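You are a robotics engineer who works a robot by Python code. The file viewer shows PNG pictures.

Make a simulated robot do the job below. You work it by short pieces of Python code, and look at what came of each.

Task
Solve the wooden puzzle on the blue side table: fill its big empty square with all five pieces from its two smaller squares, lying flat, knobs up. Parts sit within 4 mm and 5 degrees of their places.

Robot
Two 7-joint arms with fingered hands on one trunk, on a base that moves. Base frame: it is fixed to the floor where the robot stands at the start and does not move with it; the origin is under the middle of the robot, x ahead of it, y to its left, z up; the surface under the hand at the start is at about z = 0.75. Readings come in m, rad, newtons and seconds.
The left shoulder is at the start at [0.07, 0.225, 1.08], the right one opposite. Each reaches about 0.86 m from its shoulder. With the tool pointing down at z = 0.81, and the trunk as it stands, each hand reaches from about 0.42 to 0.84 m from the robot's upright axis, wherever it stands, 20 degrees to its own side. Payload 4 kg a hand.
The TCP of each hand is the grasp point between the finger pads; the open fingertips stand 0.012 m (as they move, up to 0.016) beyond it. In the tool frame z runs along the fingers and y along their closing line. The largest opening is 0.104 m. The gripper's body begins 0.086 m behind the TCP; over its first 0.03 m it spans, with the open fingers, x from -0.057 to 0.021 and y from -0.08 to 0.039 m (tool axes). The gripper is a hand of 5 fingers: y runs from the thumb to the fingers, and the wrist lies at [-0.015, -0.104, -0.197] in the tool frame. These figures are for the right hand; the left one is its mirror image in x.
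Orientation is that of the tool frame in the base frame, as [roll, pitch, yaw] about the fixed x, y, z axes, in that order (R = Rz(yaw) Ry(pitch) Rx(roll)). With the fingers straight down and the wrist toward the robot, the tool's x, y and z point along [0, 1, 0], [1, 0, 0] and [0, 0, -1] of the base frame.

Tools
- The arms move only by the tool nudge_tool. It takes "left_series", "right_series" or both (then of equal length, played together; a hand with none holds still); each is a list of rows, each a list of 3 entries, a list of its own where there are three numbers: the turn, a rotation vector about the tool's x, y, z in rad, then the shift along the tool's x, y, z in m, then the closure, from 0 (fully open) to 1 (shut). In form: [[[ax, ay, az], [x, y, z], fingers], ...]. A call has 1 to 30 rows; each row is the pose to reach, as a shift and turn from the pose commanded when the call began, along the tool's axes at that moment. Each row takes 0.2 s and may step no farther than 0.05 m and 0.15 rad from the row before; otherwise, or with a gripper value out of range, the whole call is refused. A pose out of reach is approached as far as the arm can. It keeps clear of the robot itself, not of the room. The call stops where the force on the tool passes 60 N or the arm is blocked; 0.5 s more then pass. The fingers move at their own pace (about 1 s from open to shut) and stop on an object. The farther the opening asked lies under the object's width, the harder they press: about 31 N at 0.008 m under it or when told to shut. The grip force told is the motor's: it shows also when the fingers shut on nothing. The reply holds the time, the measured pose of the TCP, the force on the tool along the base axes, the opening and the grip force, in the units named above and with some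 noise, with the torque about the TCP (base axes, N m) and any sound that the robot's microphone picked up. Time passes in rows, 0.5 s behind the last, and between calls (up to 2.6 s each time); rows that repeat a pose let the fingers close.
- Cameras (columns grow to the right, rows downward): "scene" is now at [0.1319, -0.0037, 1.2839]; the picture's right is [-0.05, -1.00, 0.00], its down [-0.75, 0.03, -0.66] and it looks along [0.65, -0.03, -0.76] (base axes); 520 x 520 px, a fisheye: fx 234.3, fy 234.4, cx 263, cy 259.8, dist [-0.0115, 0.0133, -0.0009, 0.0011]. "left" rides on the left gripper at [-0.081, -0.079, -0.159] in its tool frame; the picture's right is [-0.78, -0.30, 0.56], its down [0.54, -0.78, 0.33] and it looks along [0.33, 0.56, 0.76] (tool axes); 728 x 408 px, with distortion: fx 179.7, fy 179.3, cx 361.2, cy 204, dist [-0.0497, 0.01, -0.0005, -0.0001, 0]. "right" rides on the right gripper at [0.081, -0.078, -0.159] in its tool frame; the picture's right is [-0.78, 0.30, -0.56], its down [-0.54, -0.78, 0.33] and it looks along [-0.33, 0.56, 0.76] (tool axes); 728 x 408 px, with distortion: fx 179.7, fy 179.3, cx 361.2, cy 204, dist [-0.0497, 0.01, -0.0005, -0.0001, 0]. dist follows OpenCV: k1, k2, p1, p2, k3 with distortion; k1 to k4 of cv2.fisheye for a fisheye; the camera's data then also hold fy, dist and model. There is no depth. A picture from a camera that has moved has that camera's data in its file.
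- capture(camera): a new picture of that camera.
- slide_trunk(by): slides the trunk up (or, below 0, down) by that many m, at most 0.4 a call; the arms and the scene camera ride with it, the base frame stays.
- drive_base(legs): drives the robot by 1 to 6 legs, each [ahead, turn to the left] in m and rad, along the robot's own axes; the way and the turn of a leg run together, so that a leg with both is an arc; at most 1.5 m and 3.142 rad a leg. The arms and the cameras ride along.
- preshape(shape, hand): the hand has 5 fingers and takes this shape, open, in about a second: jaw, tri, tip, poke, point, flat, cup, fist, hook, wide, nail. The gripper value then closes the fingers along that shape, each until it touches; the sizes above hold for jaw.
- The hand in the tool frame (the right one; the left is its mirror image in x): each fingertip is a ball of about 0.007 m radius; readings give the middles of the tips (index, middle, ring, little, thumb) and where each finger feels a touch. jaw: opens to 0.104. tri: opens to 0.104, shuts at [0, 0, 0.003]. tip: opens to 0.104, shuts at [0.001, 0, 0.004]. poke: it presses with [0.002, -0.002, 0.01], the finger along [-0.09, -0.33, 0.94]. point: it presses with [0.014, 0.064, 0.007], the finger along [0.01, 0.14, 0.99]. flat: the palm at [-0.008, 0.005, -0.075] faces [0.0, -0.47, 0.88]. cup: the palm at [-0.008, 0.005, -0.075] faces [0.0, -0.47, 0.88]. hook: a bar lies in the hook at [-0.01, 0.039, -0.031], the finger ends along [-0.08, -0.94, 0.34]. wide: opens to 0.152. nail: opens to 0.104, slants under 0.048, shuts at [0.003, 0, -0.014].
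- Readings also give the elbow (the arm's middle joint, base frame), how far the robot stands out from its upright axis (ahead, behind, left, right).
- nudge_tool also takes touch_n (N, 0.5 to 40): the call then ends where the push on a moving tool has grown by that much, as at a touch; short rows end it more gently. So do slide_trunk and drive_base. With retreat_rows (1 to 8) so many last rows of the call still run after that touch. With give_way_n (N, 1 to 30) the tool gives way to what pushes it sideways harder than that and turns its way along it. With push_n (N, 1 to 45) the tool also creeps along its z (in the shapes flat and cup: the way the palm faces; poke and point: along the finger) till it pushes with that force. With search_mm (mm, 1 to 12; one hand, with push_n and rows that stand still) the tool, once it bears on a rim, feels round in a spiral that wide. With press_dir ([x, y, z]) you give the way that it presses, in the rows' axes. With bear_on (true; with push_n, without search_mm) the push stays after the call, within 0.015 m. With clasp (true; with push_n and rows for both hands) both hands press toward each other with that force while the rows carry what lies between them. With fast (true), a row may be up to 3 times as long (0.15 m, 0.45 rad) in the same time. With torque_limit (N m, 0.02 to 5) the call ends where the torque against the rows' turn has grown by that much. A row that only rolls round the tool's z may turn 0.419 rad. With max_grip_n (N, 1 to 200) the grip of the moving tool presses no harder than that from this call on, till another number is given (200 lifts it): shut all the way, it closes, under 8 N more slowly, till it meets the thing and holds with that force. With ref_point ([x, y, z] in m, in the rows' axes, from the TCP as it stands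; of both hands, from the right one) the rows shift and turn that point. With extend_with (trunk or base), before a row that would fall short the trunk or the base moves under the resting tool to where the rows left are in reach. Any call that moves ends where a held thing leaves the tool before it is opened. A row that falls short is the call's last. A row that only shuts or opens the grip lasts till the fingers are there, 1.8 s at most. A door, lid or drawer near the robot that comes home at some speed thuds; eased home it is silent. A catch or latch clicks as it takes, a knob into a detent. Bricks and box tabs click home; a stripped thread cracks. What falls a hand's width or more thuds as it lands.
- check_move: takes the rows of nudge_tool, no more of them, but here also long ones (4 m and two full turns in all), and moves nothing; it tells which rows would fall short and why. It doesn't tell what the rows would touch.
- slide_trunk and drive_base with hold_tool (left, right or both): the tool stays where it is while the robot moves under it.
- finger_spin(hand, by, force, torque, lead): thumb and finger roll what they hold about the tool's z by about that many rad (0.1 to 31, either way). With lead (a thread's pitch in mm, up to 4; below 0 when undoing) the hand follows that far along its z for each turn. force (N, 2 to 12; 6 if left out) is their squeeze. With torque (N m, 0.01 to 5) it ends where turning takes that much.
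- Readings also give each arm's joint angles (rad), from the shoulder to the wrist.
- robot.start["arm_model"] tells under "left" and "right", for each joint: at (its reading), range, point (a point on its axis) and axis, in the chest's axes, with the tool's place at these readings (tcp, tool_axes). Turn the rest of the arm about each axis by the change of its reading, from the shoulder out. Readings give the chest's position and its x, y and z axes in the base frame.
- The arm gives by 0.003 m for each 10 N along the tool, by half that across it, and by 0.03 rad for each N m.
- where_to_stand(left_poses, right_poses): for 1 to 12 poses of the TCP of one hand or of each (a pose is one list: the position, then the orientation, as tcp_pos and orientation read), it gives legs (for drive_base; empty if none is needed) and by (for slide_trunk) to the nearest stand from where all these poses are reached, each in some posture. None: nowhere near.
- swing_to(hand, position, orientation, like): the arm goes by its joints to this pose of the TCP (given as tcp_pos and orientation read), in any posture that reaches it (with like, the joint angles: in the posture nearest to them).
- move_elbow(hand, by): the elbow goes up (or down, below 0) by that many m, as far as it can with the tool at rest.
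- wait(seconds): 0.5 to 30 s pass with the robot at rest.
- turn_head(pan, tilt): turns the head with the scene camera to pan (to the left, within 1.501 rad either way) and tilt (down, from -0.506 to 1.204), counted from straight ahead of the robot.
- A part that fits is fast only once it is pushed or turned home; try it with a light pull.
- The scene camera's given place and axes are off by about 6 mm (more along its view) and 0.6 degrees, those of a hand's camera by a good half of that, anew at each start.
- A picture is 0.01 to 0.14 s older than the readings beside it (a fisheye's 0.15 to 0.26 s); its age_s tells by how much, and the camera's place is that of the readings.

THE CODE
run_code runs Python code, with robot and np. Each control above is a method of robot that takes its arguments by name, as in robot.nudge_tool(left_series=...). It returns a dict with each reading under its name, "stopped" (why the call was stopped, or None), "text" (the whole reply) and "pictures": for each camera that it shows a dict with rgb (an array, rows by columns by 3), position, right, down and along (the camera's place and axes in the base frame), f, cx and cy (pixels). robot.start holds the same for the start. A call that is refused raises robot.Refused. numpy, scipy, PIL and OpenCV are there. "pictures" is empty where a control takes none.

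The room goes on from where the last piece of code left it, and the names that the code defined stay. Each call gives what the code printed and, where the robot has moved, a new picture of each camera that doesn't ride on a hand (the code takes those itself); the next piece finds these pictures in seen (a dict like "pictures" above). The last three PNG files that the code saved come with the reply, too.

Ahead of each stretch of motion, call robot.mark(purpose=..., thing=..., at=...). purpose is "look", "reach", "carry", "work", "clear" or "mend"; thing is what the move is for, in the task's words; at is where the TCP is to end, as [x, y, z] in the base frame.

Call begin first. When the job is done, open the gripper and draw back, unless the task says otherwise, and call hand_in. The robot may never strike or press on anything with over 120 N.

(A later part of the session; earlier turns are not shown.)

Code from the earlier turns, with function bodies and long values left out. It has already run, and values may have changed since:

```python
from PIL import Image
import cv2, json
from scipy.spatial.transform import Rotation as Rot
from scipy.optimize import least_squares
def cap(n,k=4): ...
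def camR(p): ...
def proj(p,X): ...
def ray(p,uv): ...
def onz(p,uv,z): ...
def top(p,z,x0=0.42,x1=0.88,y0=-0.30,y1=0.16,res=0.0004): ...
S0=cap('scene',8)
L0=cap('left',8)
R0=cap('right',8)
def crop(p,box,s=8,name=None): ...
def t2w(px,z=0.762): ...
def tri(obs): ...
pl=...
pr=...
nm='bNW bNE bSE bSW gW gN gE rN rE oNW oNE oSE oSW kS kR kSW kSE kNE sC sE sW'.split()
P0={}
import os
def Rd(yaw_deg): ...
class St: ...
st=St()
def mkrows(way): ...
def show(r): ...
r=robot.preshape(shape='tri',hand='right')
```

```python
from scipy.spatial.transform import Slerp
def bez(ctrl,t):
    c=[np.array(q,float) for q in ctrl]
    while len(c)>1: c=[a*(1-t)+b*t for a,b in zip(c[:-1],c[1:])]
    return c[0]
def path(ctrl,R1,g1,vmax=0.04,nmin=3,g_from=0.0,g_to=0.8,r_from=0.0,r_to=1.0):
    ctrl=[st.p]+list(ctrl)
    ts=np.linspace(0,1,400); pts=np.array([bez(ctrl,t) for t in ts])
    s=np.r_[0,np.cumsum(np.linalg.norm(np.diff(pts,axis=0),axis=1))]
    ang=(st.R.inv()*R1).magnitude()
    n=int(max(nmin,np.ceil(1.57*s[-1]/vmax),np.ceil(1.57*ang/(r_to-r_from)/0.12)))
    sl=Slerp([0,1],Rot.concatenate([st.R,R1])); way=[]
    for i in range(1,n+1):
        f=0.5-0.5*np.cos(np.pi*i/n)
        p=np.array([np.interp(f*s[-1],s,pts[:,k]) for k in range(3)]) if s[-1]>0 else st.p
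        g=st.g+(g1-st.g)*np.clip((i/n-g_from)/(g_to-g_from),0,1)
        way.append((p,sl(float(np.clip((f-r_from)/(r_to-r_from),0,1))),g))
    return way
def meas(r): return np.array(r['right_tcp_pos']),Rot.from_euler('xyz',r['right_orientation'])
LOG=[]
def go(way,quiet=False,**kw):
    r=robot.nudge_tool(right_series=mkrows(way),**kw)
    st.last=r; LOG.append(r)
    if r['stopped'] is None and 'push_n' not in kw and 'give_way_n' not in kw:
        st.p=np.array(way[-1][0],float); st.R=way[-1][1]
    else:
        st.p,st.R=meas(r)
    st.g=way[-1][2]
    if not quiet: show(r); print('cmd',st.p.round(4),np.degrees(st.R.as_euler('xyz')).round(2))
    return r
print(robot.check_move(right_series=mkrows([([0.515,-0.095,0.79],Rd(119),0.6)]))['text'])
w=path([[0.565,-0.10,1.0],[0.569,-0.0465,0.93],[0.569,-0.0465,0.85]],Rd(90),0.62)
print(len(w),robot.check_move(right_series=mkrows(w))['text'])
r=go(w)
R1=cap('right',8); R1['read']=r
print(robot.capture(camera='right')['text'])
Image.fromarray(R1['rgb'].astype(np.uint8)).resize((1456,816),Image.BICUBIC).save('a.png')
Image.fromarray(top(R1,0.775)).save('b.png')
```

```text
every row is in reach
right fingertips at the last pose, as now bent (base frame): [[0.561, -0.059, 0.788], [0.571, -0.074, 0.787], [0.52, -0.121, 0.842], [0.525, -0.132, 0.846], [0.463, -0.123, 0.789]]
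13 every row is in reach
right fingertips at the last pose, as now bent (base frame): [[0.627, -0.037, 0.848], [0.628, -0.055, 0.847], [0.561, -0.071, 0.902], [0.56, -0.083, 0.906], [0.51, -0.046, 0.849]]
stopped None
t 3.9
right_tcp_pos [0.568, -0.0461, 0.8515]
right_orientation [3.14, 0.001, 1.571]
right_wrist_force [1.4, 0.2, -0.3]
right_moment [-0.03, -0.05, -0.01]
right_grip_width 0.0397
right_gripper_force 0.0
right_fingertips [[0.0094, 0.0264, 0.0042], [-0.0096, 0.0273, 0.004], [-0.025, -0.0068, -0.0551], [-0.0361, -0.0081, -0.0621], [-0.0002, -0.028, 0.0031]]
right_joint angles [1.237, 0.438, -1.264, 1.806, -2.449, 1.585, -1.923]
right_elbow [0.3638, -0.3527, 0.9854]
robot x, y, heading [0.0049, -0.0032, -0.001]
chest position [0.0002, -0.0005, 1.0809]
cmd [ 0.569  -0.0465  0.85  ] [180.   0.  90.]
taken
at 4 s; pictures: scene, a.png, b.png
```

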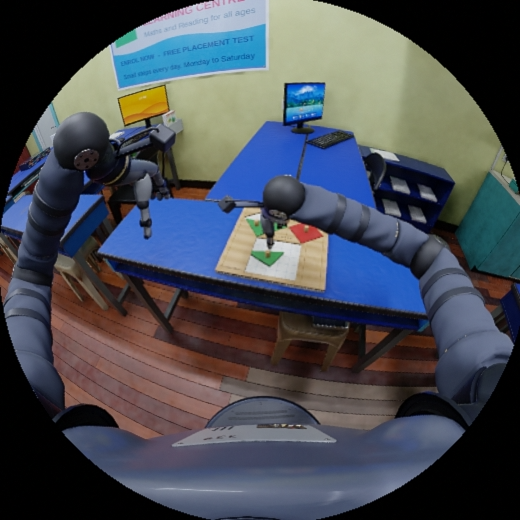

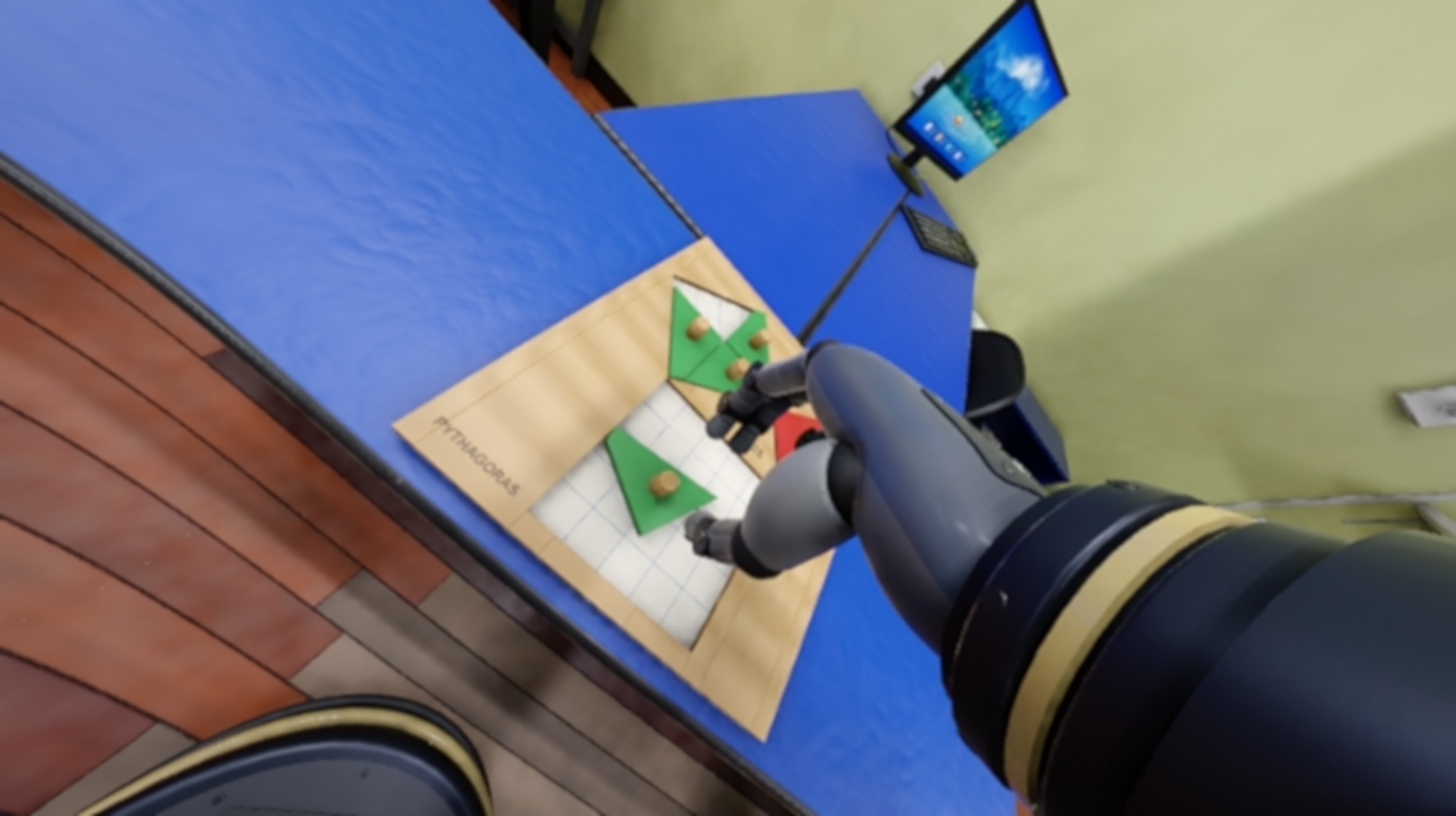

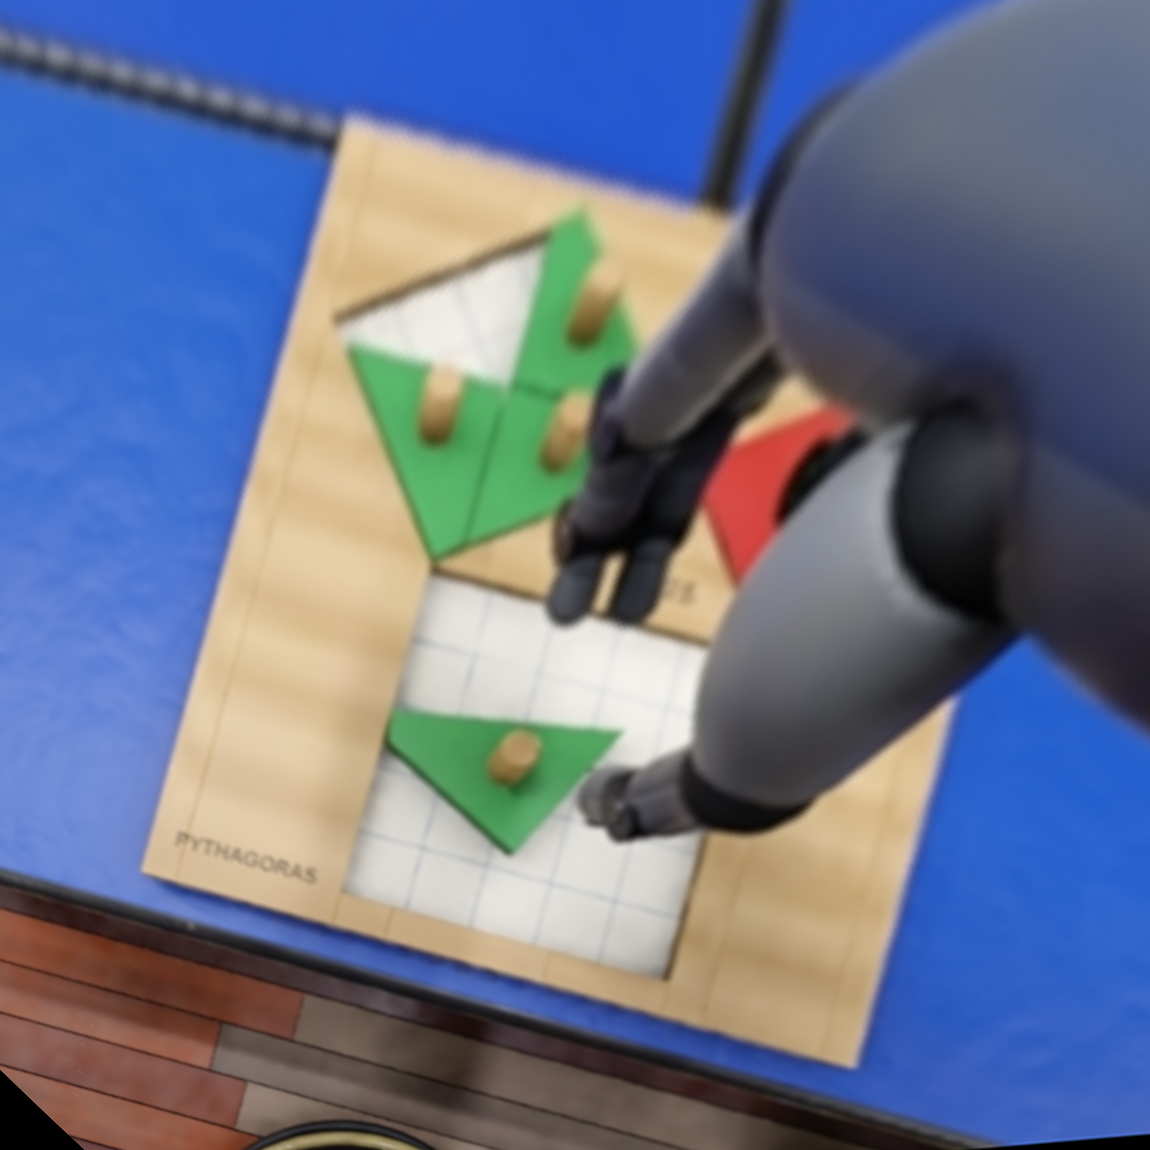

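```python
print({k:v for k,v in R1.items() if k not in('rgb','read')})
print(robot.capture(camera='right')['taken'])
R1b=cap('right',24); print(R1b['position'])
R1['rgb']=R1b['rgb']
crop(R1,(295,195,385,290),14,'a.png'); crop(R1,(320,125,410,215),14,'b.png')
L1=cap('left',16); crop(L1,(455,125,545,200),14,'c.png')
```

```text
{'position': array([0.4898, 0.0351, 1.0085]), 'right': array([ 0.2971, -0.7759,  0.5566]), 'down': array([-0.7765, -0.5355, -0.332 ]), 'along': array([ 0.5557, -0.3336, -0.7616]), 'f': 179.7, 'cx': 361.2, 'cy': 204.0, 'fy': 179.3, 'dist': array([-0.0497,  0.01  , -0.0005, -0.0001,  0.    ]), 'model': 'radial', 'age_s': 0.036, 'name': 'right'}

[0.4898 0.0351 1.0085]
at 4 s; pictures: a.png, b.png, c.png
```

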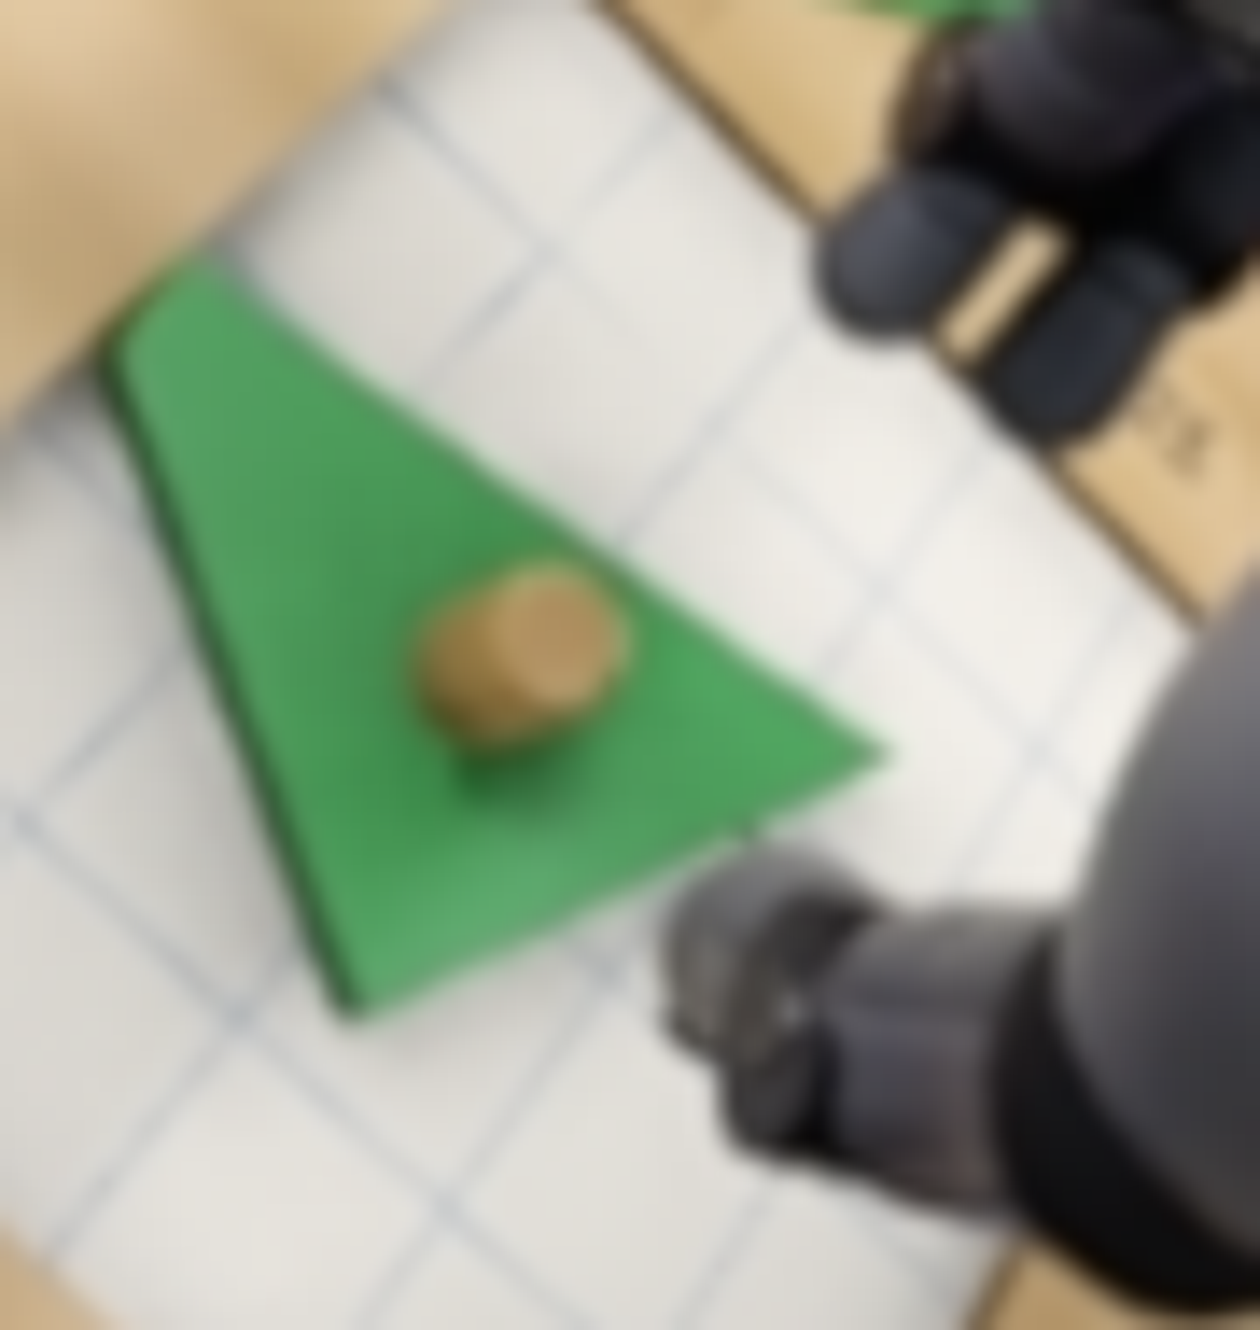

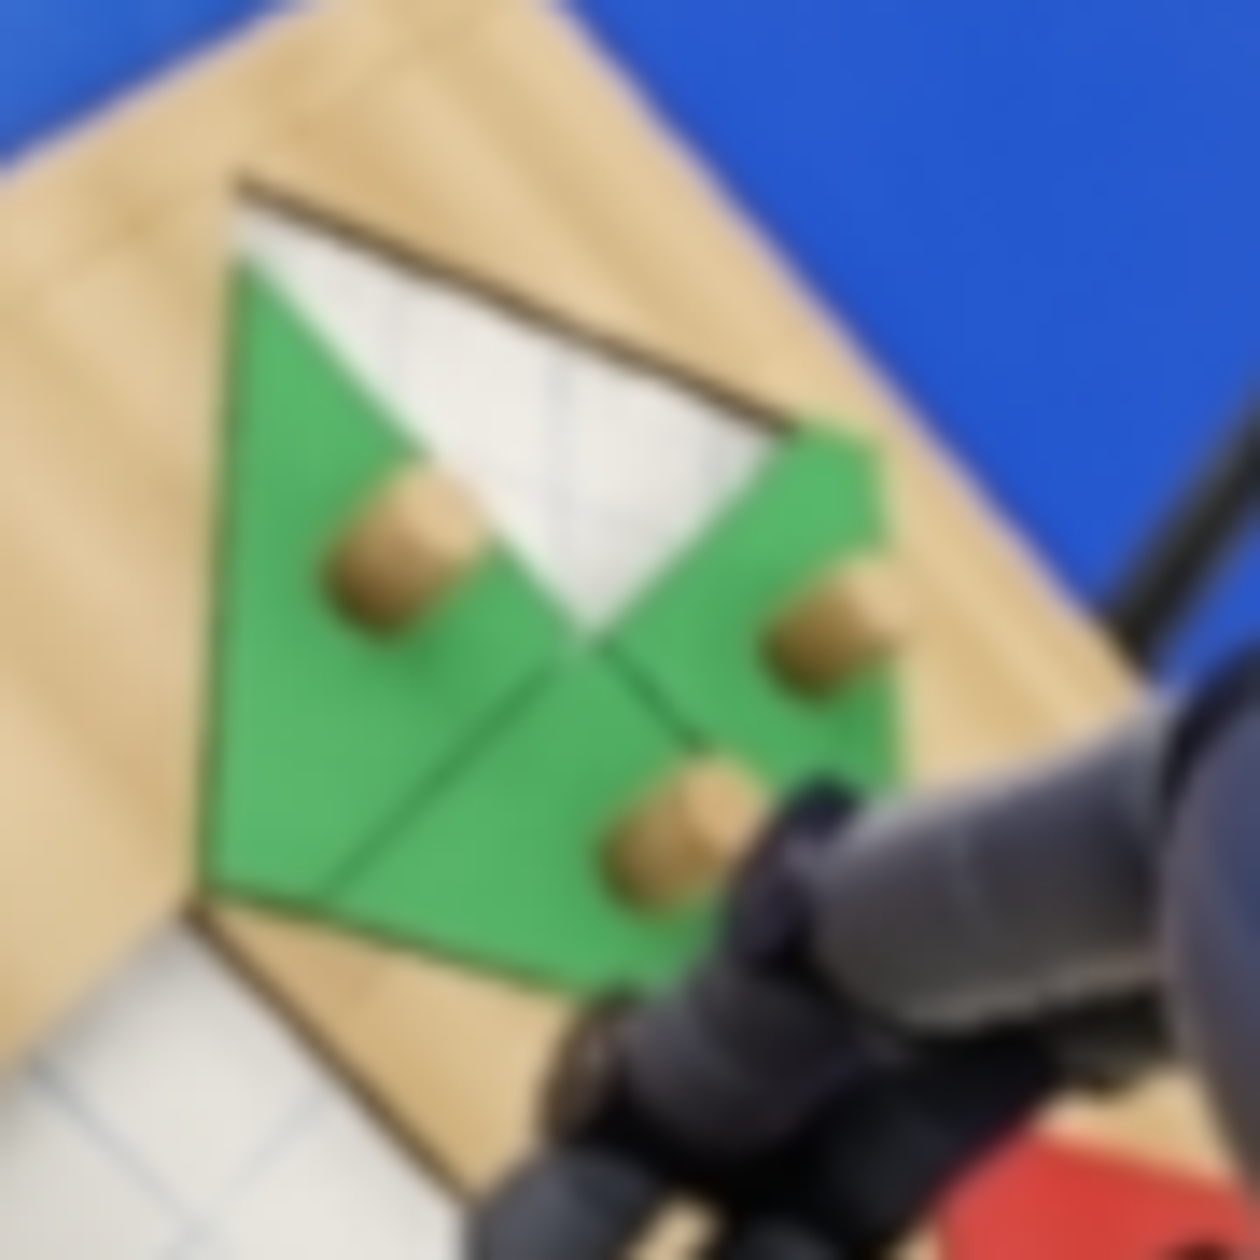

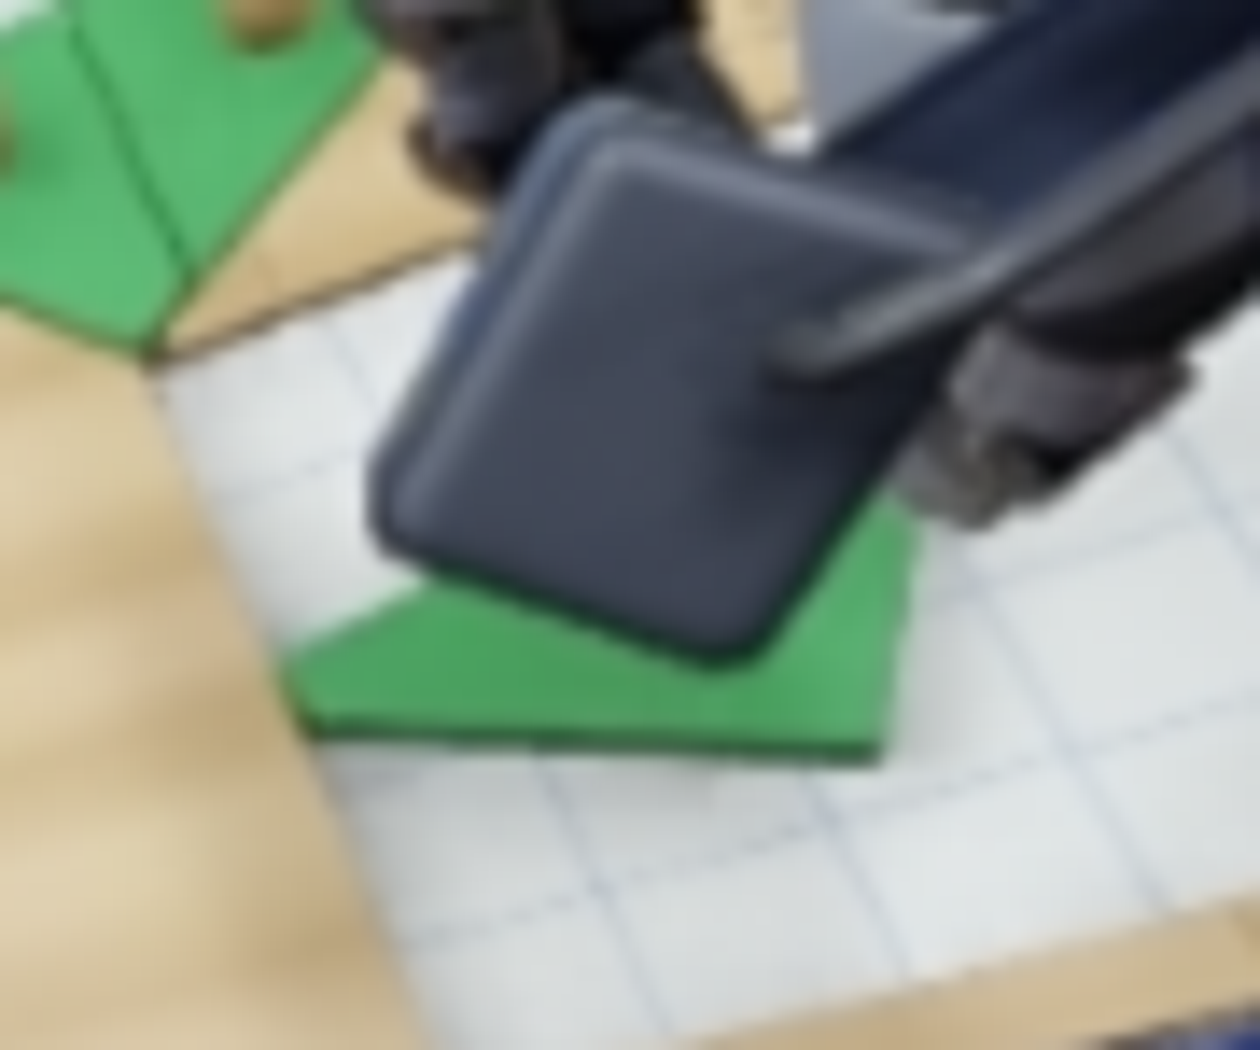

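```python
src=r'''
import numpy as np, cv2, time
from scipy.spatial.transform import Rotation as Rot
def r2(a): return np.array([[np.cos(a),-np.sin(a)],[np.sin(a),np.cos(a)]])
def inset(P,s):
    n=len(P);out=[]
    for i in range(n):
        a,b,c=P[i-1],P[i],P[(i+1)%n]
        d1=(b-a)/np.linalg.norm(b-a);d2=(c-b)/np.linalg.norm(c-b)
        n1=np.array([-d1[1],d1[0]]);n2=np.array([-d2[1],d2[0]])
        out.append(b+np.linalg.solve(np.array([n1,n2]),[s,s]))
    return np.array(out)
GQ=np.array([[0,0],[2.5,0],[0.4,2.8],[0,2.5]]);GC=np.array([0.8625,1.0375])
SQ=np.array([[-1,-1],[1,-1],[1,1],[-1,1.]])
A37=np.arctan2(3,4)
def b2w(M,xy,z):
    xy=np.atleast_2d(xy); w=xy@r2(M['bth']).T+[M['bx'],M['by']]
    return np.c_[w,np.broadcast_to(z,len(w))]
def w2b(M,X):
    X=np.atleast_2d(X); return (X[:,:2]-[M['bx'],M['by']])@r2(M['bth'])
def shape(M,red):
    if red: return SQ*(1.5*M['u']-M['s']),np.zeros(2)
    return inset((GQ-GC)*M['u'],M['s']),np.array([M['kx'],M['ky']])
def piece_T(M,nm):
    R=Rot.from_euler('z',M['bth'])*Rot.from_rotvec([M.get(nm+'.a',0),M.get(nm+'.b',0),0])*Rot.from_euler('z',M[nm+'.t'])
    o=b2w(M,[M[nm+'.x'],M[nm+'.y']],M['zf']+M.get(nm+'.z',0))[0]
    return R.as_matrix(),o
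def corr(M,v):
    p=dict(v['p']); Rc=camR(p); pos=np.array(p['position'],float)
    for pre in (p['name'],v['id']):
        dr=[M.get(f'{pre}.r{i}',0) for i in range(3)];dt=[M.get(f'{pre}.p{i}',0) for i in range(3)]
        pos=pos+Rc@dt; Rc=Rc@Rot.from_rotvec(dr).as_matrix()
    p['position']=pos;p['right'],p['down'],p['along']=Rc.T
    return p
def sub(P,n=5):
    P=np.asarray(P);Q=np.roll(P,-1,0);t=np.arange(n)/n
    return (P[:,None]*(1-t[None,:,None])+Q[:,None]*t[None,:,None]).reshape(-1,P.shape[1])
# classes
WOOD,FLOOR,GRID,WALL,GT,GS,RT,RS,KT,KS,GAP=range(11);NK=11
def labels(M,v,SS=6):
    p=corr(M,v);x0,y0,x1,y1=v['roi'];H,W=(y1-y0)*SS,(x1-x0)*SS
    lab=np.full((H,W),WALL,np.uint8);u=M['u'];zf=M['zf'];zt=zf+M['d'];ops=[]
    def F(P,c,n=5): ops.append(([sub(P,n)],c))
    pk=[(np.zeros(2),0.,5),(np.array([M['gx'],M['gy']]),A37,4),(np.array([M['rx'],M['ry']]),A37,3)]
    tops=[]
    for cen,a,n in pk:
        Q=(SQ*(n*u/2+M['c']))@r2(a).T+cen; tops.append(sub(b2w(M,Q,zt),8))
        F(b2w(M,Q,zf),FLOOR,8)
        for i in range(1,n):
            for aa in (a,a+np.pi/2):
                F(b2w(M,(SQ*[0.0005,n*u/2]+[(i-n/2)*u,0])@r2(aa).T+cen,zf),GRID,8)
    def prism(R,o,Q,z0,z1,c,n=4):
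        lo=np.c_[Q,np.full(len(Q),z0)]@R.T+o;hi=np.c_[Q,np.full(len(Q),z1)]@R.T+o
        for i in range(len(Q)):
            j=(i+1)%len(Q); nr=np.cross(lo[j]-lo[i],hi[i]-lo[i])
            if nr@(p['position']-lo[i])>0: F([lo[i],lo[j],hi[j],hi[i]],c,n)
        return hi
    circ=np.c_[np.cos(np.arange(20)*np.pi/10),np.sin(np.arange(20)*np.pi/10)]
    def knob(R,o,k):
        Q=circ*M['kr']+k
        lo=np.c_[Q,np.full(20,M['t'])]@R.T+o;hi=np.c_[Q,np.full(20,M['t']+M['kh'])]@R.T+o
        ops.append(([np.r_[lo,hi]],-KS)); F(hi,KT,1)
    ps=[(nm,nm[0]=='R')+piece_T(M,nm)+shape(M,nm[0]=='R') for nm in v['pieces']]
    low=[q for q in ps if q[0] not in v.get('held',())];hel=[q for q in ps if q[0] in v.get('held',())]
    for nm,red,R,o,Q,k in low:
        F(np.c_[inset(Q,-0.0012),np.zeros(4)]@R.T+o,GAP) if v.get('gap',False) else None
    for nm,red,R,o,Q,k in low: prism(R,o,Q,0,M['t'],RS if red else GS)
    ops.append((tops,'out'))
    for nm,red,R,o,Q,k in low: prism(R,o,Q,M['d'],M['t'],RS if red else GS)
    for nm,red,R,o,Q,k in low: F(np.c_[Q,np.full(4,M['t'])]@R.T+o,RT if red else GT)
    for nm,red,R,o,Q,k in sorted(low,key=lambda q:-np.linalg.norm(q[3]-p['position'])): knob(R,o,k)
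    for nm,red,R,o,Q,k in hel:
        F(prism(R,o,Q,0,M['t'],RS if red else GS),RT if red else GT); knob(R,o,k)
    allp=np.concatenate([q for pl,c in ops for q in pl]);uv=((proj(p,allp)-[x0,y0]+0.5)*SS-0.5)
    uv=np.round(np.clip(uv,-2e4,2e4)*16).astype(np.int32);i=0
    for pl,c in ops:
        qs=[]
        for q in pl: qs.append(uv[i:i+len(q)]);i+=len(q)
        if isinstance(c,str):
            m=np.full((H,W),255,np.uint8)
            for q in qs: cv2.fillPoly(m,[q],0,8,4)
            lab=cv2.bitwise_and(lab,cv2.bitwise_not(m))
        elif c<0: cv2.fillPoly(lab,[cv2.convexHull(qs[0])],-c,8,4)
        else: cv2.fillPoly(lab,qs,c,8,4)
    return lab
def cover(M,v,SS=6):
    lab=labels(M,v,SS);H,W=lab.shape[0]//SS,lab.shape[1]//SS
    A=np.zeros((H,W,NK),np.float32);sg=M[v['p']['name']+'.sg']
    for k in range(NK-1):
        a=cv2.resize(cv2.compare(lab,k,cv2.CMP_EQ),(W,H),interpolation=cv2.INTER_AREA)
        if a.any(): A[...,k]=cv2.GaussianBlur(a.astype(np.float32)/255,(9,9),sg,borderType=cv2.BORDER_REPLICATE)
    return A
GAM=[1.0]
def obs(v):
    x0,y0,x1,y1=v['roi'];return (v['p']['rgb'][y0:y1,x0:x1]/255.).astype(np.float32)**GAM[0]
C0=np.array([[215,185,135],[228,226,220],[170,185,205],[75,55,30],[82,172,102],[30,70,38],[205,65,60],[90,25,22],[215,175,125],[150,112,60],[40,40,40]])/255.
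LAM=np.array([.002,.002,.02,.15,.002,.15,.002,.15,.004,.004,1])
def colours(A,v,w):
    I=obs(v);a=A.reshape(-1,NK);ww=w.reshape(-1,1);c0=C0**GAM[0]
    G=np.linalg.solve(a.T@(a*ww)+0.3*np.eye(NK),a.T@(I.reshape(-1,3)*ww)+0.3*c0)
    res=I-A@G.astype(np.float32);H,W=w.shape;sg=2.5
    act=[k for k in range(NK) if A[...,k].any()];n=len(act)
    N=np.zeros((H,W,n,n),np.float32);B=np.zeros((H,W,n,3),np.float32)
    for i,k in enumerate(act):
        for j in range(i,n): N[...,i,j]=N[...,j,i]=cv2.GaussianBlur(A[...,k]*A[...,act[j]]*w,(0,0),sg)
        B[...,i,:]=cv2.GaussianBlur(res*(A[...,k]*w)[...,None],(0,0),sg)
    C=np.zeros((H,W,NK,3),np.float32)+G.astype(np.float32)
    C[:,:,act]+=np.linalg.solve(N+np.diag(LAM[act]).astype(np.float32),B)
    v['G']=G
    return C
def pred(A,C): return np.einsum('hwk,hwkc->hwc',A,C)
def step_of(k):
    e=k.split('.')[-1]
    if e=='sg': return 0.05
    if k=='u': return 0.00015
    if k=='bth': return 0.003
    if '.' in k and e in('t',): return 0.008
    if '.' in k and e in('a','b'): return 0.015
    if '.' in k and e[0]=='r': return 0.0015
    return 0.0004
def affects(k,v):
    if '.' not in k: return True
    pre=k.split('.')[0]
    return pre in v['pieces'] or pre==v['id'] or pre==v['p']['name']
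def fit(M,views,free,prior={},it=4,extra=None,verbose=True,blur=0,over=1.0):
    M=dict(M)
    for k in free: M.setdefault(k,0.)
    for t in range(it):
        n=len(free);Hh=np.zeros((n,n));g=np.zeros(n);cost=[]
        for v in views:
            A=cover(M,v);w=v['mask'].astype(np.float32);C=colours(A,v,w)
            r=obs(v)-pred(A,C);e=np.linalg.norm(r,axis=2)
            if not blur:
                w=w/(1+(e/0.08)**2);C=colours(A,v,w);r=obs(v)-pred(A,C)
            B=(lambda x:cv2.GaussianBlur(x*w[...,None],(0,0),blur)) if blur else (lambda x:x)
            sel=(w>0)&(cv2.erode(A.max(2),np.ones((3,3)))<0.97)
            cost.append(float(np.sqrt((w[sel]*(r[sel]**2).sum(1)).mean()/3)))
            sw=np.sqrt(w[sel])[:,None]*v.get('wt',1.)/0.08
            idx=[i for i,k in enumerate(free) if affects(k,v)];J=[]
            for i in idx:
                k=free[i];h=step_of(k);Mp=dict(M);Mm=dict(M);Mp[k]+=h;Mm[k]-=h
                J.append((B(pred(cover(Mp,v)-cover(Mm,v),C))[sel]*sw).ravel()/(2*h))
            J=np.array(J,float);Hh[np.ix_(idx,idx)]+=J@J.T;g[idx]+=J@(B(r)[sel]*sw).ravel()
            v['res']=r;v['pred']=pred(A,C)
        for i,k in enumerate(free):
            mu,sd=prior.get(k,(M[k],30*step_of(k)));Hh[i,i]+=1/sd**2;g[i]+=(mu-M[k])/sd**2
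        if extra:
            r0=extra(M);Je=[]
            for k in free:
                Mp=dict(M);h=step_of(k)*0.01;Mp[k]+=h;Je.append((extra(Mp)-r0)/h)
            Je=np.array(Je);Hh+=Je@Je.T;g-=Je@r0
        dx=np.linalg.solve(Hh,g)*over
        for k,d in zip(free,dx): M[k]+=d
        if verbose: print(t,np.round(cost,4),'maxstep',round(max(abs(d)/step_of(k) for k,d in zip(free,dx)),2))
    return M,dict(zip(free,np.sqrt(np.diag(np.linalg.inv(Hh)))))
def handmask(p,roi):
    x0,y0,x1,y1=roi;I=p['rgb'][y0:y1,x0:x1];mx=I.max(2);mn=I.min(2)
    m=(((mx-mn)<34)&(mx<158)&(I[...,2]>I[...,1]-8)|(mx<45)).astype(np.uint8)
    m=cv2.morphologyEx(m,cv2.MORPH_OPEN,np.ones((4,4),np.uint8))
    return cv2.dilate(m,cv2.getStructuringElement(cv2.MORPH_ELLIPSE,(9,9)))>0
def mkview(M,p,id,pieces,held=(),hand=True,roi=None,margin=0.008):
    v=dict(p=p,id=id,pieces=list(pieces),held=tuple(held));pc=corr(M,v);u=M['u']
    pk=[(np.zeros(2),0.,5),(np.array([M['gx'],M['gy']]),A37,4),(np.array([M['rx'],M['ry']]),A37,3)]
    polys=[proj(pc,sub(b2w(M,(SQ*(n*u/2+margin))@r2(a).T+cen,M['zf']+M['d']),8)) for cen,a,n in pk]
    for nm in held:
        R,o=piece_T(M,nm);Q,k=shape(M,nm[0]=='R');polys.append(proj(pc,sub(np.c_[inset(Q,-0.005),np.full(4,M['t']/2)]@R.T+o)))
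    a=np.concatenate(polys);H,W=p['rgb'].shape[:2]
    if roi is None: roi=(max(0,int(a[:,0].min())-3),max(0,int(a[:,1].min())-3),min(W,int(a[:,0].max())+4),min(H,int(a[:,1].max())+4))
    v['roi']=roi;m=np.zeros((roi[3]-roi[1],roi[2]-roi[0]),np.uint8)
    for q in polys: cv2.fillPoly(m,[np.round(q-roi[:2]).astype(np.int32)],1)
    m=m>0;I=p['rgb'][roi[1]:roi[3],roi[0]:roi[2]]
    m&=~(cv2.dilate((I[...,2]-I[...,0]>45).astype(np.uint8)&(I[...,2]-I[...,1]>25).astype(np.uint8),np.ones((5,5),np.uint8))>0)
    if hand: m&=~handmask(p,roi)
    v['mask']=m;return v
def viz(M,v,name,s=4):
    A=cover(M,v);C=colours(A,v,v['mask'].astype(np.float32));P=pred(A,C);I=obs(v)
    a=np.concatenate([I**(1/GAM[0])*(0.55+0.45*v['mask'][...,None]),np.clip(P,0,1)**(1/GAM[0]),0.5+3*(I-P)*v['mask'][...,None]],1)
    Image.fromarray((np.clip(a,0,1)*255).astype(np.uint8)).resize((a.shape[1]*s,a.shape[0]*s),Image.BICUBIC).save(name)
'''
open('mdl.py','w').write(src); exec(src)
u=0.0272
M=dict(bx=0.568,by=-0.0655,bth=np.radians(-105.5),zf=0.771,u=u,c=0.0007,d=0.004,t=0.006,s=0.0004,kr=0.0075,kh=0.02,kx=0,ky=0)
M['gx'],M['gy']=np.array([-2.5,2.5])*u+r2(A37)@[2*u,2*u]
M['rx'],M['ry']=np.array([2.5,2.5])*u+r2(A37)@[1.5*u,1.5*u]
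for nm,a in (('NE',0),('SW',np.pi),('SE',-np.pi/2)):
    M[nm+'.x'],M[nm+'.y']=np.array([M['gx'],M['gy']])+r2(a)@GC*u; M[nm+'.t']=a
M['R.x'],M['R.y'],M['R.t']=M['rx'],M['ry'],A37
M['A.x'],M['A.y']=w2b(M,P0['kS'])[0]; M['A.t']=np.radians(90-29)
M['right.sg']=0.9;M['left.sg']=0.6;M['scene.sg']=0.6
# point-based start
def modelpts(M):
    u=M['u'];zt=M['zf']+M['d'];D={}
    for n,q in zip(('bSW','bSE','bNE','bNW'),SQ*(2.5*u+M['c'])): D[n]=b2w(M,q,zt)[0]
    g=np.array([M['gx'],M['gy']]);rr=np.array([M['rx'],M['ry']])
    D['gW']=b2w(M,g+r2(A37)@[-2*u,2*u],zt)[0];D['gN']=b2w(M,g+r2(A37)@[2*u,2*u],zt+.002)[0];D['gE']=b2w(M,g+r2(A37)@[2*u,-2*u],zt+.002)[0]
    D['rN']=b2w(M,rr+r2(A37)@[1.5*u,1.5*u],zt+.002)[0];D['rE']=b2w(M,rr+r2(A37)@[1.5*u,-1.5*u],zt+.002)[0]
    for n,k in (('kS','A'),('kR','R'),('kSW','SW'),('kSE','SE'),('kNE','NE')): D[n]=b2w(M,[M[k+'.x'],M[k+'.y']],M['zf']+M['t']+M['kh'])[0]
    R,o=piece_T(M,'A');Q,_=shape(M,False);Q=np.c_[Q,np.full(4,M['t'])]@R.T+o
    D['sC'],D['sE'],D['sW']=Q[:3]
    return D
names='bNW bNE bSE bSW gW gN gE rN rE oNW oNE oSE oSW kS kR kSW kSE kNE sC sE sW'.split()
OB=[(dict(p=L0,id='L0'),dict(zip(names,proj(L0,t2w(pl))))),(dict(p=R0,id='R0'),dict(zip(names,proj(R0,t2w(pr)))))]
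o1=dict(bNW=(431,567),bSE=(667,979),bSW=(343,892),gW=(335,316),gN=(585,203),kS=(523,747),kSW=(446,382),sC=(512,850),sE=(624,731),sW=(392,710))
OB.append((dict(p=R1,id='R1'),dict(zip(o1,proj(R1,t2w(list(o1.values()),0.775))))))
o2=dict(bNW=(420,495),bNE=(768,580),bSE=(672,935),bSW=(325,840),gW=(314,213),gN=(578,95),gE=(686,378),rN=(897,290),rE=(972,498),kS=(498,662),kR=(848,368),sC=(506,795),sE=(622,662),sW=(378,637))
OB.append((dict(p=S0,id='S0'),dict(zip(o2,proj(S0,t2w(list(o2.values()),0.762))))))
PR={}
for cam,sr,sp in (('right',0.0045,0.0025),('left',0.0045,0.0025),('scene',0.009,0.006)):
    for i in range(3): PR[f'{cam}.r{i}']=(0,sr);PR[f'{cam}.p{i}']=(0,sp)
fr=['bx','by','bth','zf','u','kh','gx','gy','rx','ry','A.t']+[f'{n}.{k}' for n in('A','R','SW','SE','NE') for k in 'xy']+list(PR)
def f(x):
    Mm=dict(M);Mm.update(zip(fr,x));D=modelpts(Mm);res=[]
    for v,ob in OB:
        pc=corr(Mm,v)
        ks=[k for k in ob if k in D]; res+=list(((proj(pc,np.array([D[k] for k in ks]))-np.array([ob[k] for k in ks]))/0.5).ravel())
    return np.r_[res,[Mm[k]/PR[k][1] for k in PR]]
s=least_squares(f,[M.get(k,0) for k in fr],x_scale=0.001);M.update(zip(fr,s.x))
print(np.sqrt(np.mean(s.fun**2)));print({k:round(float(v),5) for k,v in M.items()})
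PC=['A','R','SW','SE','NE']
V=[mkview(M,L0,'L0',PC,hand=False),mkview(M,R0,'R0',PC,hand=False),mkview(M,R1,'R1',PC),mkview(M,S0,'S0',PC,hand=False)]
t0=time.time();cover(M,V[0]);print(time.time()-t0)
viz(M,V[0],'a.png');viz(M,V[1],'b.png');viz(M,V[2],'c.png')
```

```text
0.77738218659879
{'bx': 0.57112, 'by': -0.06411, 'bth': -1.84894, 'zf': 0.76429, 'u': 0.02752, 'c': 0.0007, 'd': 0.004, 't': 0.006, 's': 0.0004, 'kr': 0.0075, 'kh': 0.02032, 'kx': 0.0, 'ky': 0.0, 'gx': -0.05882, 'gy': 0.14891, 'rx': 0.07851, 'ry': 0.12871, 'NE.x': -0.03564, 'NE.y': 0.17578, 'NE.t': 0.0, 'SW.x': -0.08301, 'SW.y': 0.12228, 'SW.t': 3.14159, 'SE.x': -0.0324, 'SE.y': 0.12495, 'SE.t': -1.5708, 'R.x': 0.07843, 'R.y': 0.12948, 'R.t': 0.6435, 'A.x': -0.02048, 'A.y': -0.00299, 'A.t': 1.10149, 'right.sg': 0.9, 'left.sg': 0.6, 'scene.sg': 0.6, 'right.r0': -0.00331, 'right.p0': 0.00089, 'right.r1': 0.00243, 'right.p1': 0.00159, 'right.r2': 0.01071, 'right.p2': -0.0015, 'left.r0': -0.00496, 'left.p0': -0.00178, 'left.r1': -0.0023, 'left.p1': -0.00072, 'left.r2': -0.00122, 'left.p2': 0.00179, 'scene.r0': -0.01221, 'scene.p0': 0.00323, 'scene.r1': 0.00707, 'scene.p1': 0.00476, 'scene.r2': 0.01016, 'scene.p2': 0.00323}
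0.06120705604553223
at 4 s; pictures: none, as the robot has not moved
```

View /workdir/runs/start0/c.png

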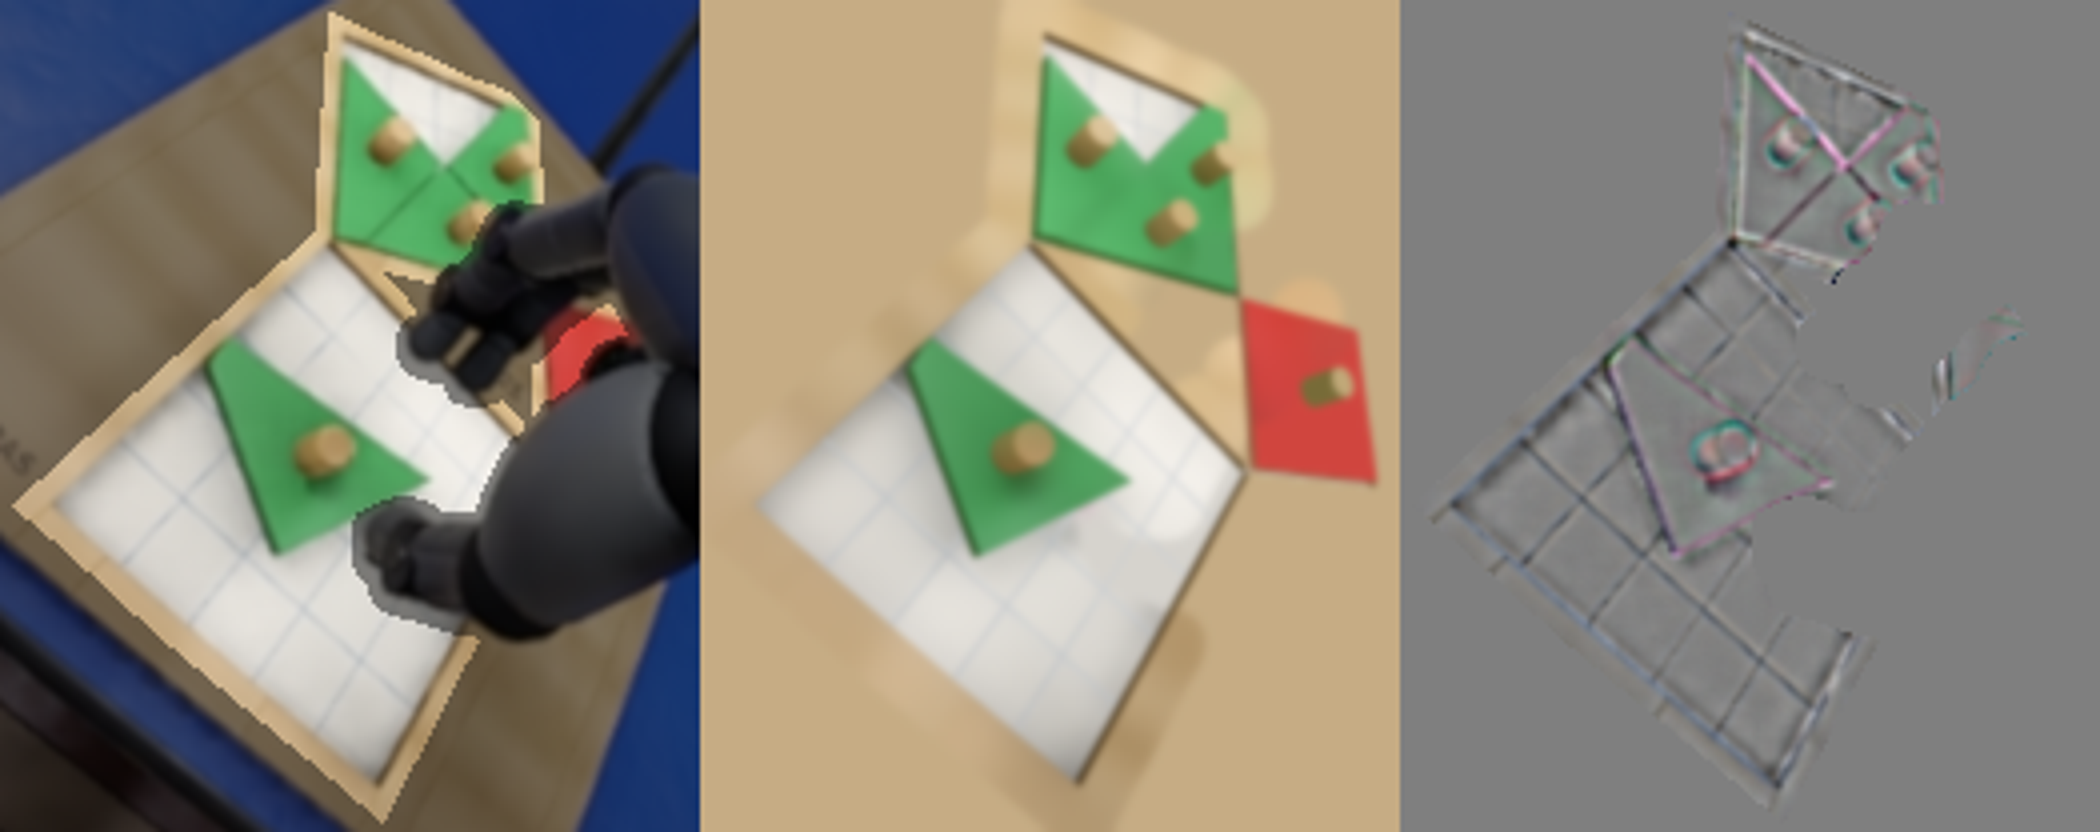

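```python
print(os.getcwd(),os.listdir('.'))
for v in V:
    for i in range(3): PR[f"{v['id']}.r{i}"]=(0,0.0006);PR[f"{v['id']}.p{i}"]=(0,0.0003)
geo=['bx','by','bth','zf','u','c','d','t','s','kr','kh','kx','ky','gx','gy','rx','ry']
pcs=[f'{n}.{k}' for n in PC for k in 'xyt']
cams=[f'{c}.{k}{i}' for c in('right','left','scene') for k in 'rp' for i in range(3)]
t0=time.time()
M1,sd=fit(M,V,geo+pcs+cams+['right.sg','left.sg','scene.sg'],PR,it=3)
print(time.time()-t0)
print({k:(round(float(M1[k]),5),round(float(sd[k]),5)) for k in sd})
viz(M1,V[0],'v0.png');viz(M1,V[1],'v1.png');viz(M1,V[2],'v2.png')
```

```text
/workdir/runs/start0 ['now.json', '.link', 's0.png', 'left0.png', '.new', 'a.png', 'tl.png', '.mark', 'c.png', '.shown', 'right0.png', 'printed.txt', 'mdl.py', 'tr.png', 'pics', 'ts.png', 'b.png']
0 [0.0185 0.0155 0.0188 0.0185] maxstep 1.62
1 [0.0175 0.0146 0.0177 0.0178] maxstep 1.78
2 [0.0167 0.014  0.0174 0.0173] maxstep 1.11
56.09701895713806
{'bx': (0.57097, 5e-05), 'by': (-0.06395, 4e-05), 'bth': (-1.84919, 0.00023), 'zf': (0.76452, 4e-05), 'u': (0.02765, 2e-05), 'c': (0.0004, 4e-05), 'd': (0.00403, 3e-05), 't': (0.00589, 6e-05), 's': (0.00047, 2e-05), 'kr': (0.00725, 3e-05), 'kh': (0.0199, 9e-05), 'kx': (0.00013, 7e-05), 'ky': (-0.0011, 7e-05), 'gx': (-0.05859, 5e-05), 'gy': (0.14869, 5e-05), 'rx': (0.07897, 8e-05), 'ry': (0.12848, 0.0001), 'A.x': (-0.02058, 4e-05), 'A.y': (-0.0031, 4e-05), 'A.t': (1.1001, 0.00092), 'R.x': (0.07842, 6e-05), 'R.y': (0.12939, 7e-05), 'R.t': (0.64285, 0.00126), 'SW.x': (-0.08275, 8e-05), 'SW.y': (0.12047, 8e-05), 'SW.t': (3.1417, 0.002), 'SE.x': (-0.03165, 0.00011), 'SE.y': (0.12494, 0.0001), 'SE.t': (-1.56718, 0.00241), 'NE.x': (-0.03495, 8e-05), 'NE.y': (0.17686, 0.00013), 'NE.t': (0.00673, 0.00303), 'right.r0': (-0.0029, 0.00018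), 'right.r1': (0.00314, 0.00015), 'right.r2': (0.01076, 0.00012), 'right.p0': (0.00076, 6e-05), 'right.p1': (0.00184, 5e-05), 'right.p2': (-0.00172, 5e-05), 'left.r0': (-0.00453, 0.00016), 'left.r1': (-0.00237, 0.00018), 'left.r2': (-7e-05, 0.00022), 'left.p0': (-0.00214, 0.0001), 'left.p1': (-0.00074, 8e-05), 'left.p2': (0.00174, 8e-05), 'scene.r0': (-0.01235, 0.00016), 'scene.r1': (0.00685, 0.00021), 'scene.r2': (0.00926, 0.00036), 'scene.p0': (0.00367, 0.00014), 'scene.p1': (0.00478, 0.00011), 'scene.p2': (0.00289, 0.00014), 'right.sg': (0.94153, 0.00802), 'left.sg': (0.69225, 0.00754), 'scene.sg': (0.68049, 0.01253)}
at 4 s; pictures: none, as the robot has not moved
```

```python
src2=r'''
FLOWK=('bx','by','bth','zf')
def isflow(k,v):
    if k in FLOWK: return True
    if '.' in k:
        pre,e=k.split('.'); return (pre==v['id'] or pre==v['p']['name']) and e!='sg'
    return False
def fit(M,views,free,prior={},it=4,extra=None,verbose=True,over=1.0):
    M=dict(M)
    for k in free: M.setdefault(k,0.)
    for t in range(it):
        n=len(free);Hh=np.zeros((n,n));g=np.zeros(n);cost=[]
        for v in views:
            A=cover(M,v);w=v['mask'].astype(np.float32);C=colours(A,v,w)
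            r=obs(v)-pred(A,C);e=np.linalg.norm(r,axis=2)
            w=w/(1+(e/0.08)**2);C=colours(A,v,w);r=obs(v)-pred(A,C)
            sel=(w>0)&(cv2.erode(A.max(2),np.ones((3,3)))<0.97)
            cost.append(float(np.sqrt((w[sel]*(r[sel]**2).sum(1)).mean()/3)))
            sw=np.sqrt(w[sel])[:,None]*v.get('wt',1.)/0.08
            kk=np.array([[1,-8,0,8,-1]],np.float32)/12
            dA=lambda K:np.stack([cv2.filter2D(A[...,k],-1,K) for k in range(NK)],-1)
            gx=pred(dA(kk),C)[sel];gy=pred(dA(kk.T),C)[sel]
            yy,xx=np.nonzero(sel);pc=corr(M,v);uv=np.c_[xx+v['roi'][0],yy+v['roi'][1]]
            hz=(A[sel]*np.array([M['d'],0,0,M['d']/2,M['t'],M['t']/2,M['t'],M['t']/2,M['t']+M['kh'],M['t']+M['kh']/2,0])).sum(1)
            X=onz(pc,uv,M['zf']+hz);Xb=w2b(M,X);uv0=proj(pc,X)
            idx=[i for i,k in enumerate(free) if affects(k,v)];J=[]
            for i in idx:
                k=free[i];h=step_of(k);Mp=dict(M);Mm=dict(M)
                if isflow(k,v):
                    h*=0.01;Mp[k]+=h;fl=(proj(corr(Mp,v),b2w(Mp,Xb,Mp['zf']+hz))-uv0)/h
                    J.append((-(gx*fl[:,:1]+gy*fl[:,1:])*sw).ravel())
                else:
                    Mp[k]+=h;Mm[k]-=h
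                    J.append((pred(cover(Mp,v)-cover(Mm,v),C)[sel]*sw).ravel()/(2*h))
            J=np.array(J,float);Hh[np.ix_(idx,idx)]+=J@J.T;g[idx]+=J@(r[sel]*sw).ravel()
        for i,k in enumerate(free):
            mu,sd=prior.get(k,(M[k],30*step_of(k)));Hh[i,i]+=1/sd**2;g[i]+=(mu-M[k])/sd**2
        if extra:
            r0=extra(M);Je=[]
            for k in free:
                Mp=dict(M);h=step_of(k)*0.01;Mp[k]+=h;Je.append((extra(Mp)-r0)/h)
            Je=np.array(Je);Hh+=Je@Je.T;g-=Je@r0
        dx=np.linalg.solve(Hh,g)*over
        for k,d in zip(free,dx): M[k]+=d
        if verbose: print(t,np.round(cost,4),'maxstep',round(max(abs(d)/step_of(k) for k,d in zip(free,dx)),2))
    return M,dict(zip(free,np.sqrt(np.diag(np.linalg.inv(Hh)))))
'''
exec(src2)
# sizes scale with u so that the scale is a smooth direction
def pm(M,ks,sd=None): print('  '.join(f"{k}={M[k]*1000:.2f}"+(f"({sd[k]*1000:.2f})" if sd and k in sd else '') for k in ks))
pv=[f"{v['id']}.{k}{i}" for v in V for k in 'rp' for i in range(3)]
t0=time.time()
M2,sd=fit(M1,V,geo+pcs+cams+pv+['right.sg','left.sg','scene.sg'],PR,it=6,over=1.3)
print(time.time()-t0)
pm(M2,geo+pcs+cams,sd)
viz(M2,V[0],'v0.png');viz(M2,V[1],'v1.png');viz(M2,V[2],'v2.png')
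```

```text
0 [0.0167 0.0137 0.017  0.0172] maxstep 11.2
1 [0.0163 0.0136 0.0165 0.0168] maxstep 3.69
2 [0.0161 0.0134 0.0163 0.0168] maxstep 1.47
3 [0.0157 0.0131 0.0162 0.0168] maxstep 0.44
4 [0.0157 0.013  0.0163 0.0168] maxstep 0.36
5 [0.0158 0.0131 0.0163 0.0167] maxstep 0.84
86.88446140289307
bx=573.17(1.71)  by=-62.88(1.73)  bth=-1846.05(1.95)  zf=766.74(1.71)  u=27.74(0.01)  c=0.05(0.04)  d=3.84(0.03)  t=5.89(0.05)  s=0.62(0.02)  kr=7.26(0.03)  kh=19.53(0.08)  kx=-0.10(0.06)  ky=-1.74(0.06)  gx=-58.81(0.05)  gy=148.85(0.06)  rx=79.23(0.08)  ry=128.54(0.10)  A.x=-20.48(0.04)  A.y=-3.16(0.04)  A.t=1102.17(0.79)  R.x=78.35(0.06)  R.y=129.47(0.07)  R.t=644.72(1.15)  SW.x=-83.00(0.07)  SW.y=120.12(0.07)  SW.t=3147.94(1.50)  SE.x=-30.49(0.08)  SE.y=124.42(0.08)  SE.t=-1565.67(1.48)  NE.x=-34.74(0.07)  NE.y=178.14(0.10)  NE.t=7.73(1.95)  right.r0=3.40(1.29)  right.r1=1.98(0.96)  right.r2=10.49(1.53)  right.p0=2.01(1.71)  right.p1=1.19(1.71)  right.p2=-2.02(1.69)  left.r0=-2.35(1.34)  left.r1=-3.81(1.16)  left.r2=-6.10(1.67)  left.p0=-2.89(1.71)  left.p1=-0.09(1.70)  left.p2=2.31(1.70)  scene.r0=0.86(1.59)  scene.r1=-1.10(1.94)  scene.r2=7.39(1.76)  scene.p0=8.49(2.01)  scene.p1=11.15(1.96)  scene.p2=6.71(1.90)
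at 4 s; pictures: none, as the robot has not moved
```

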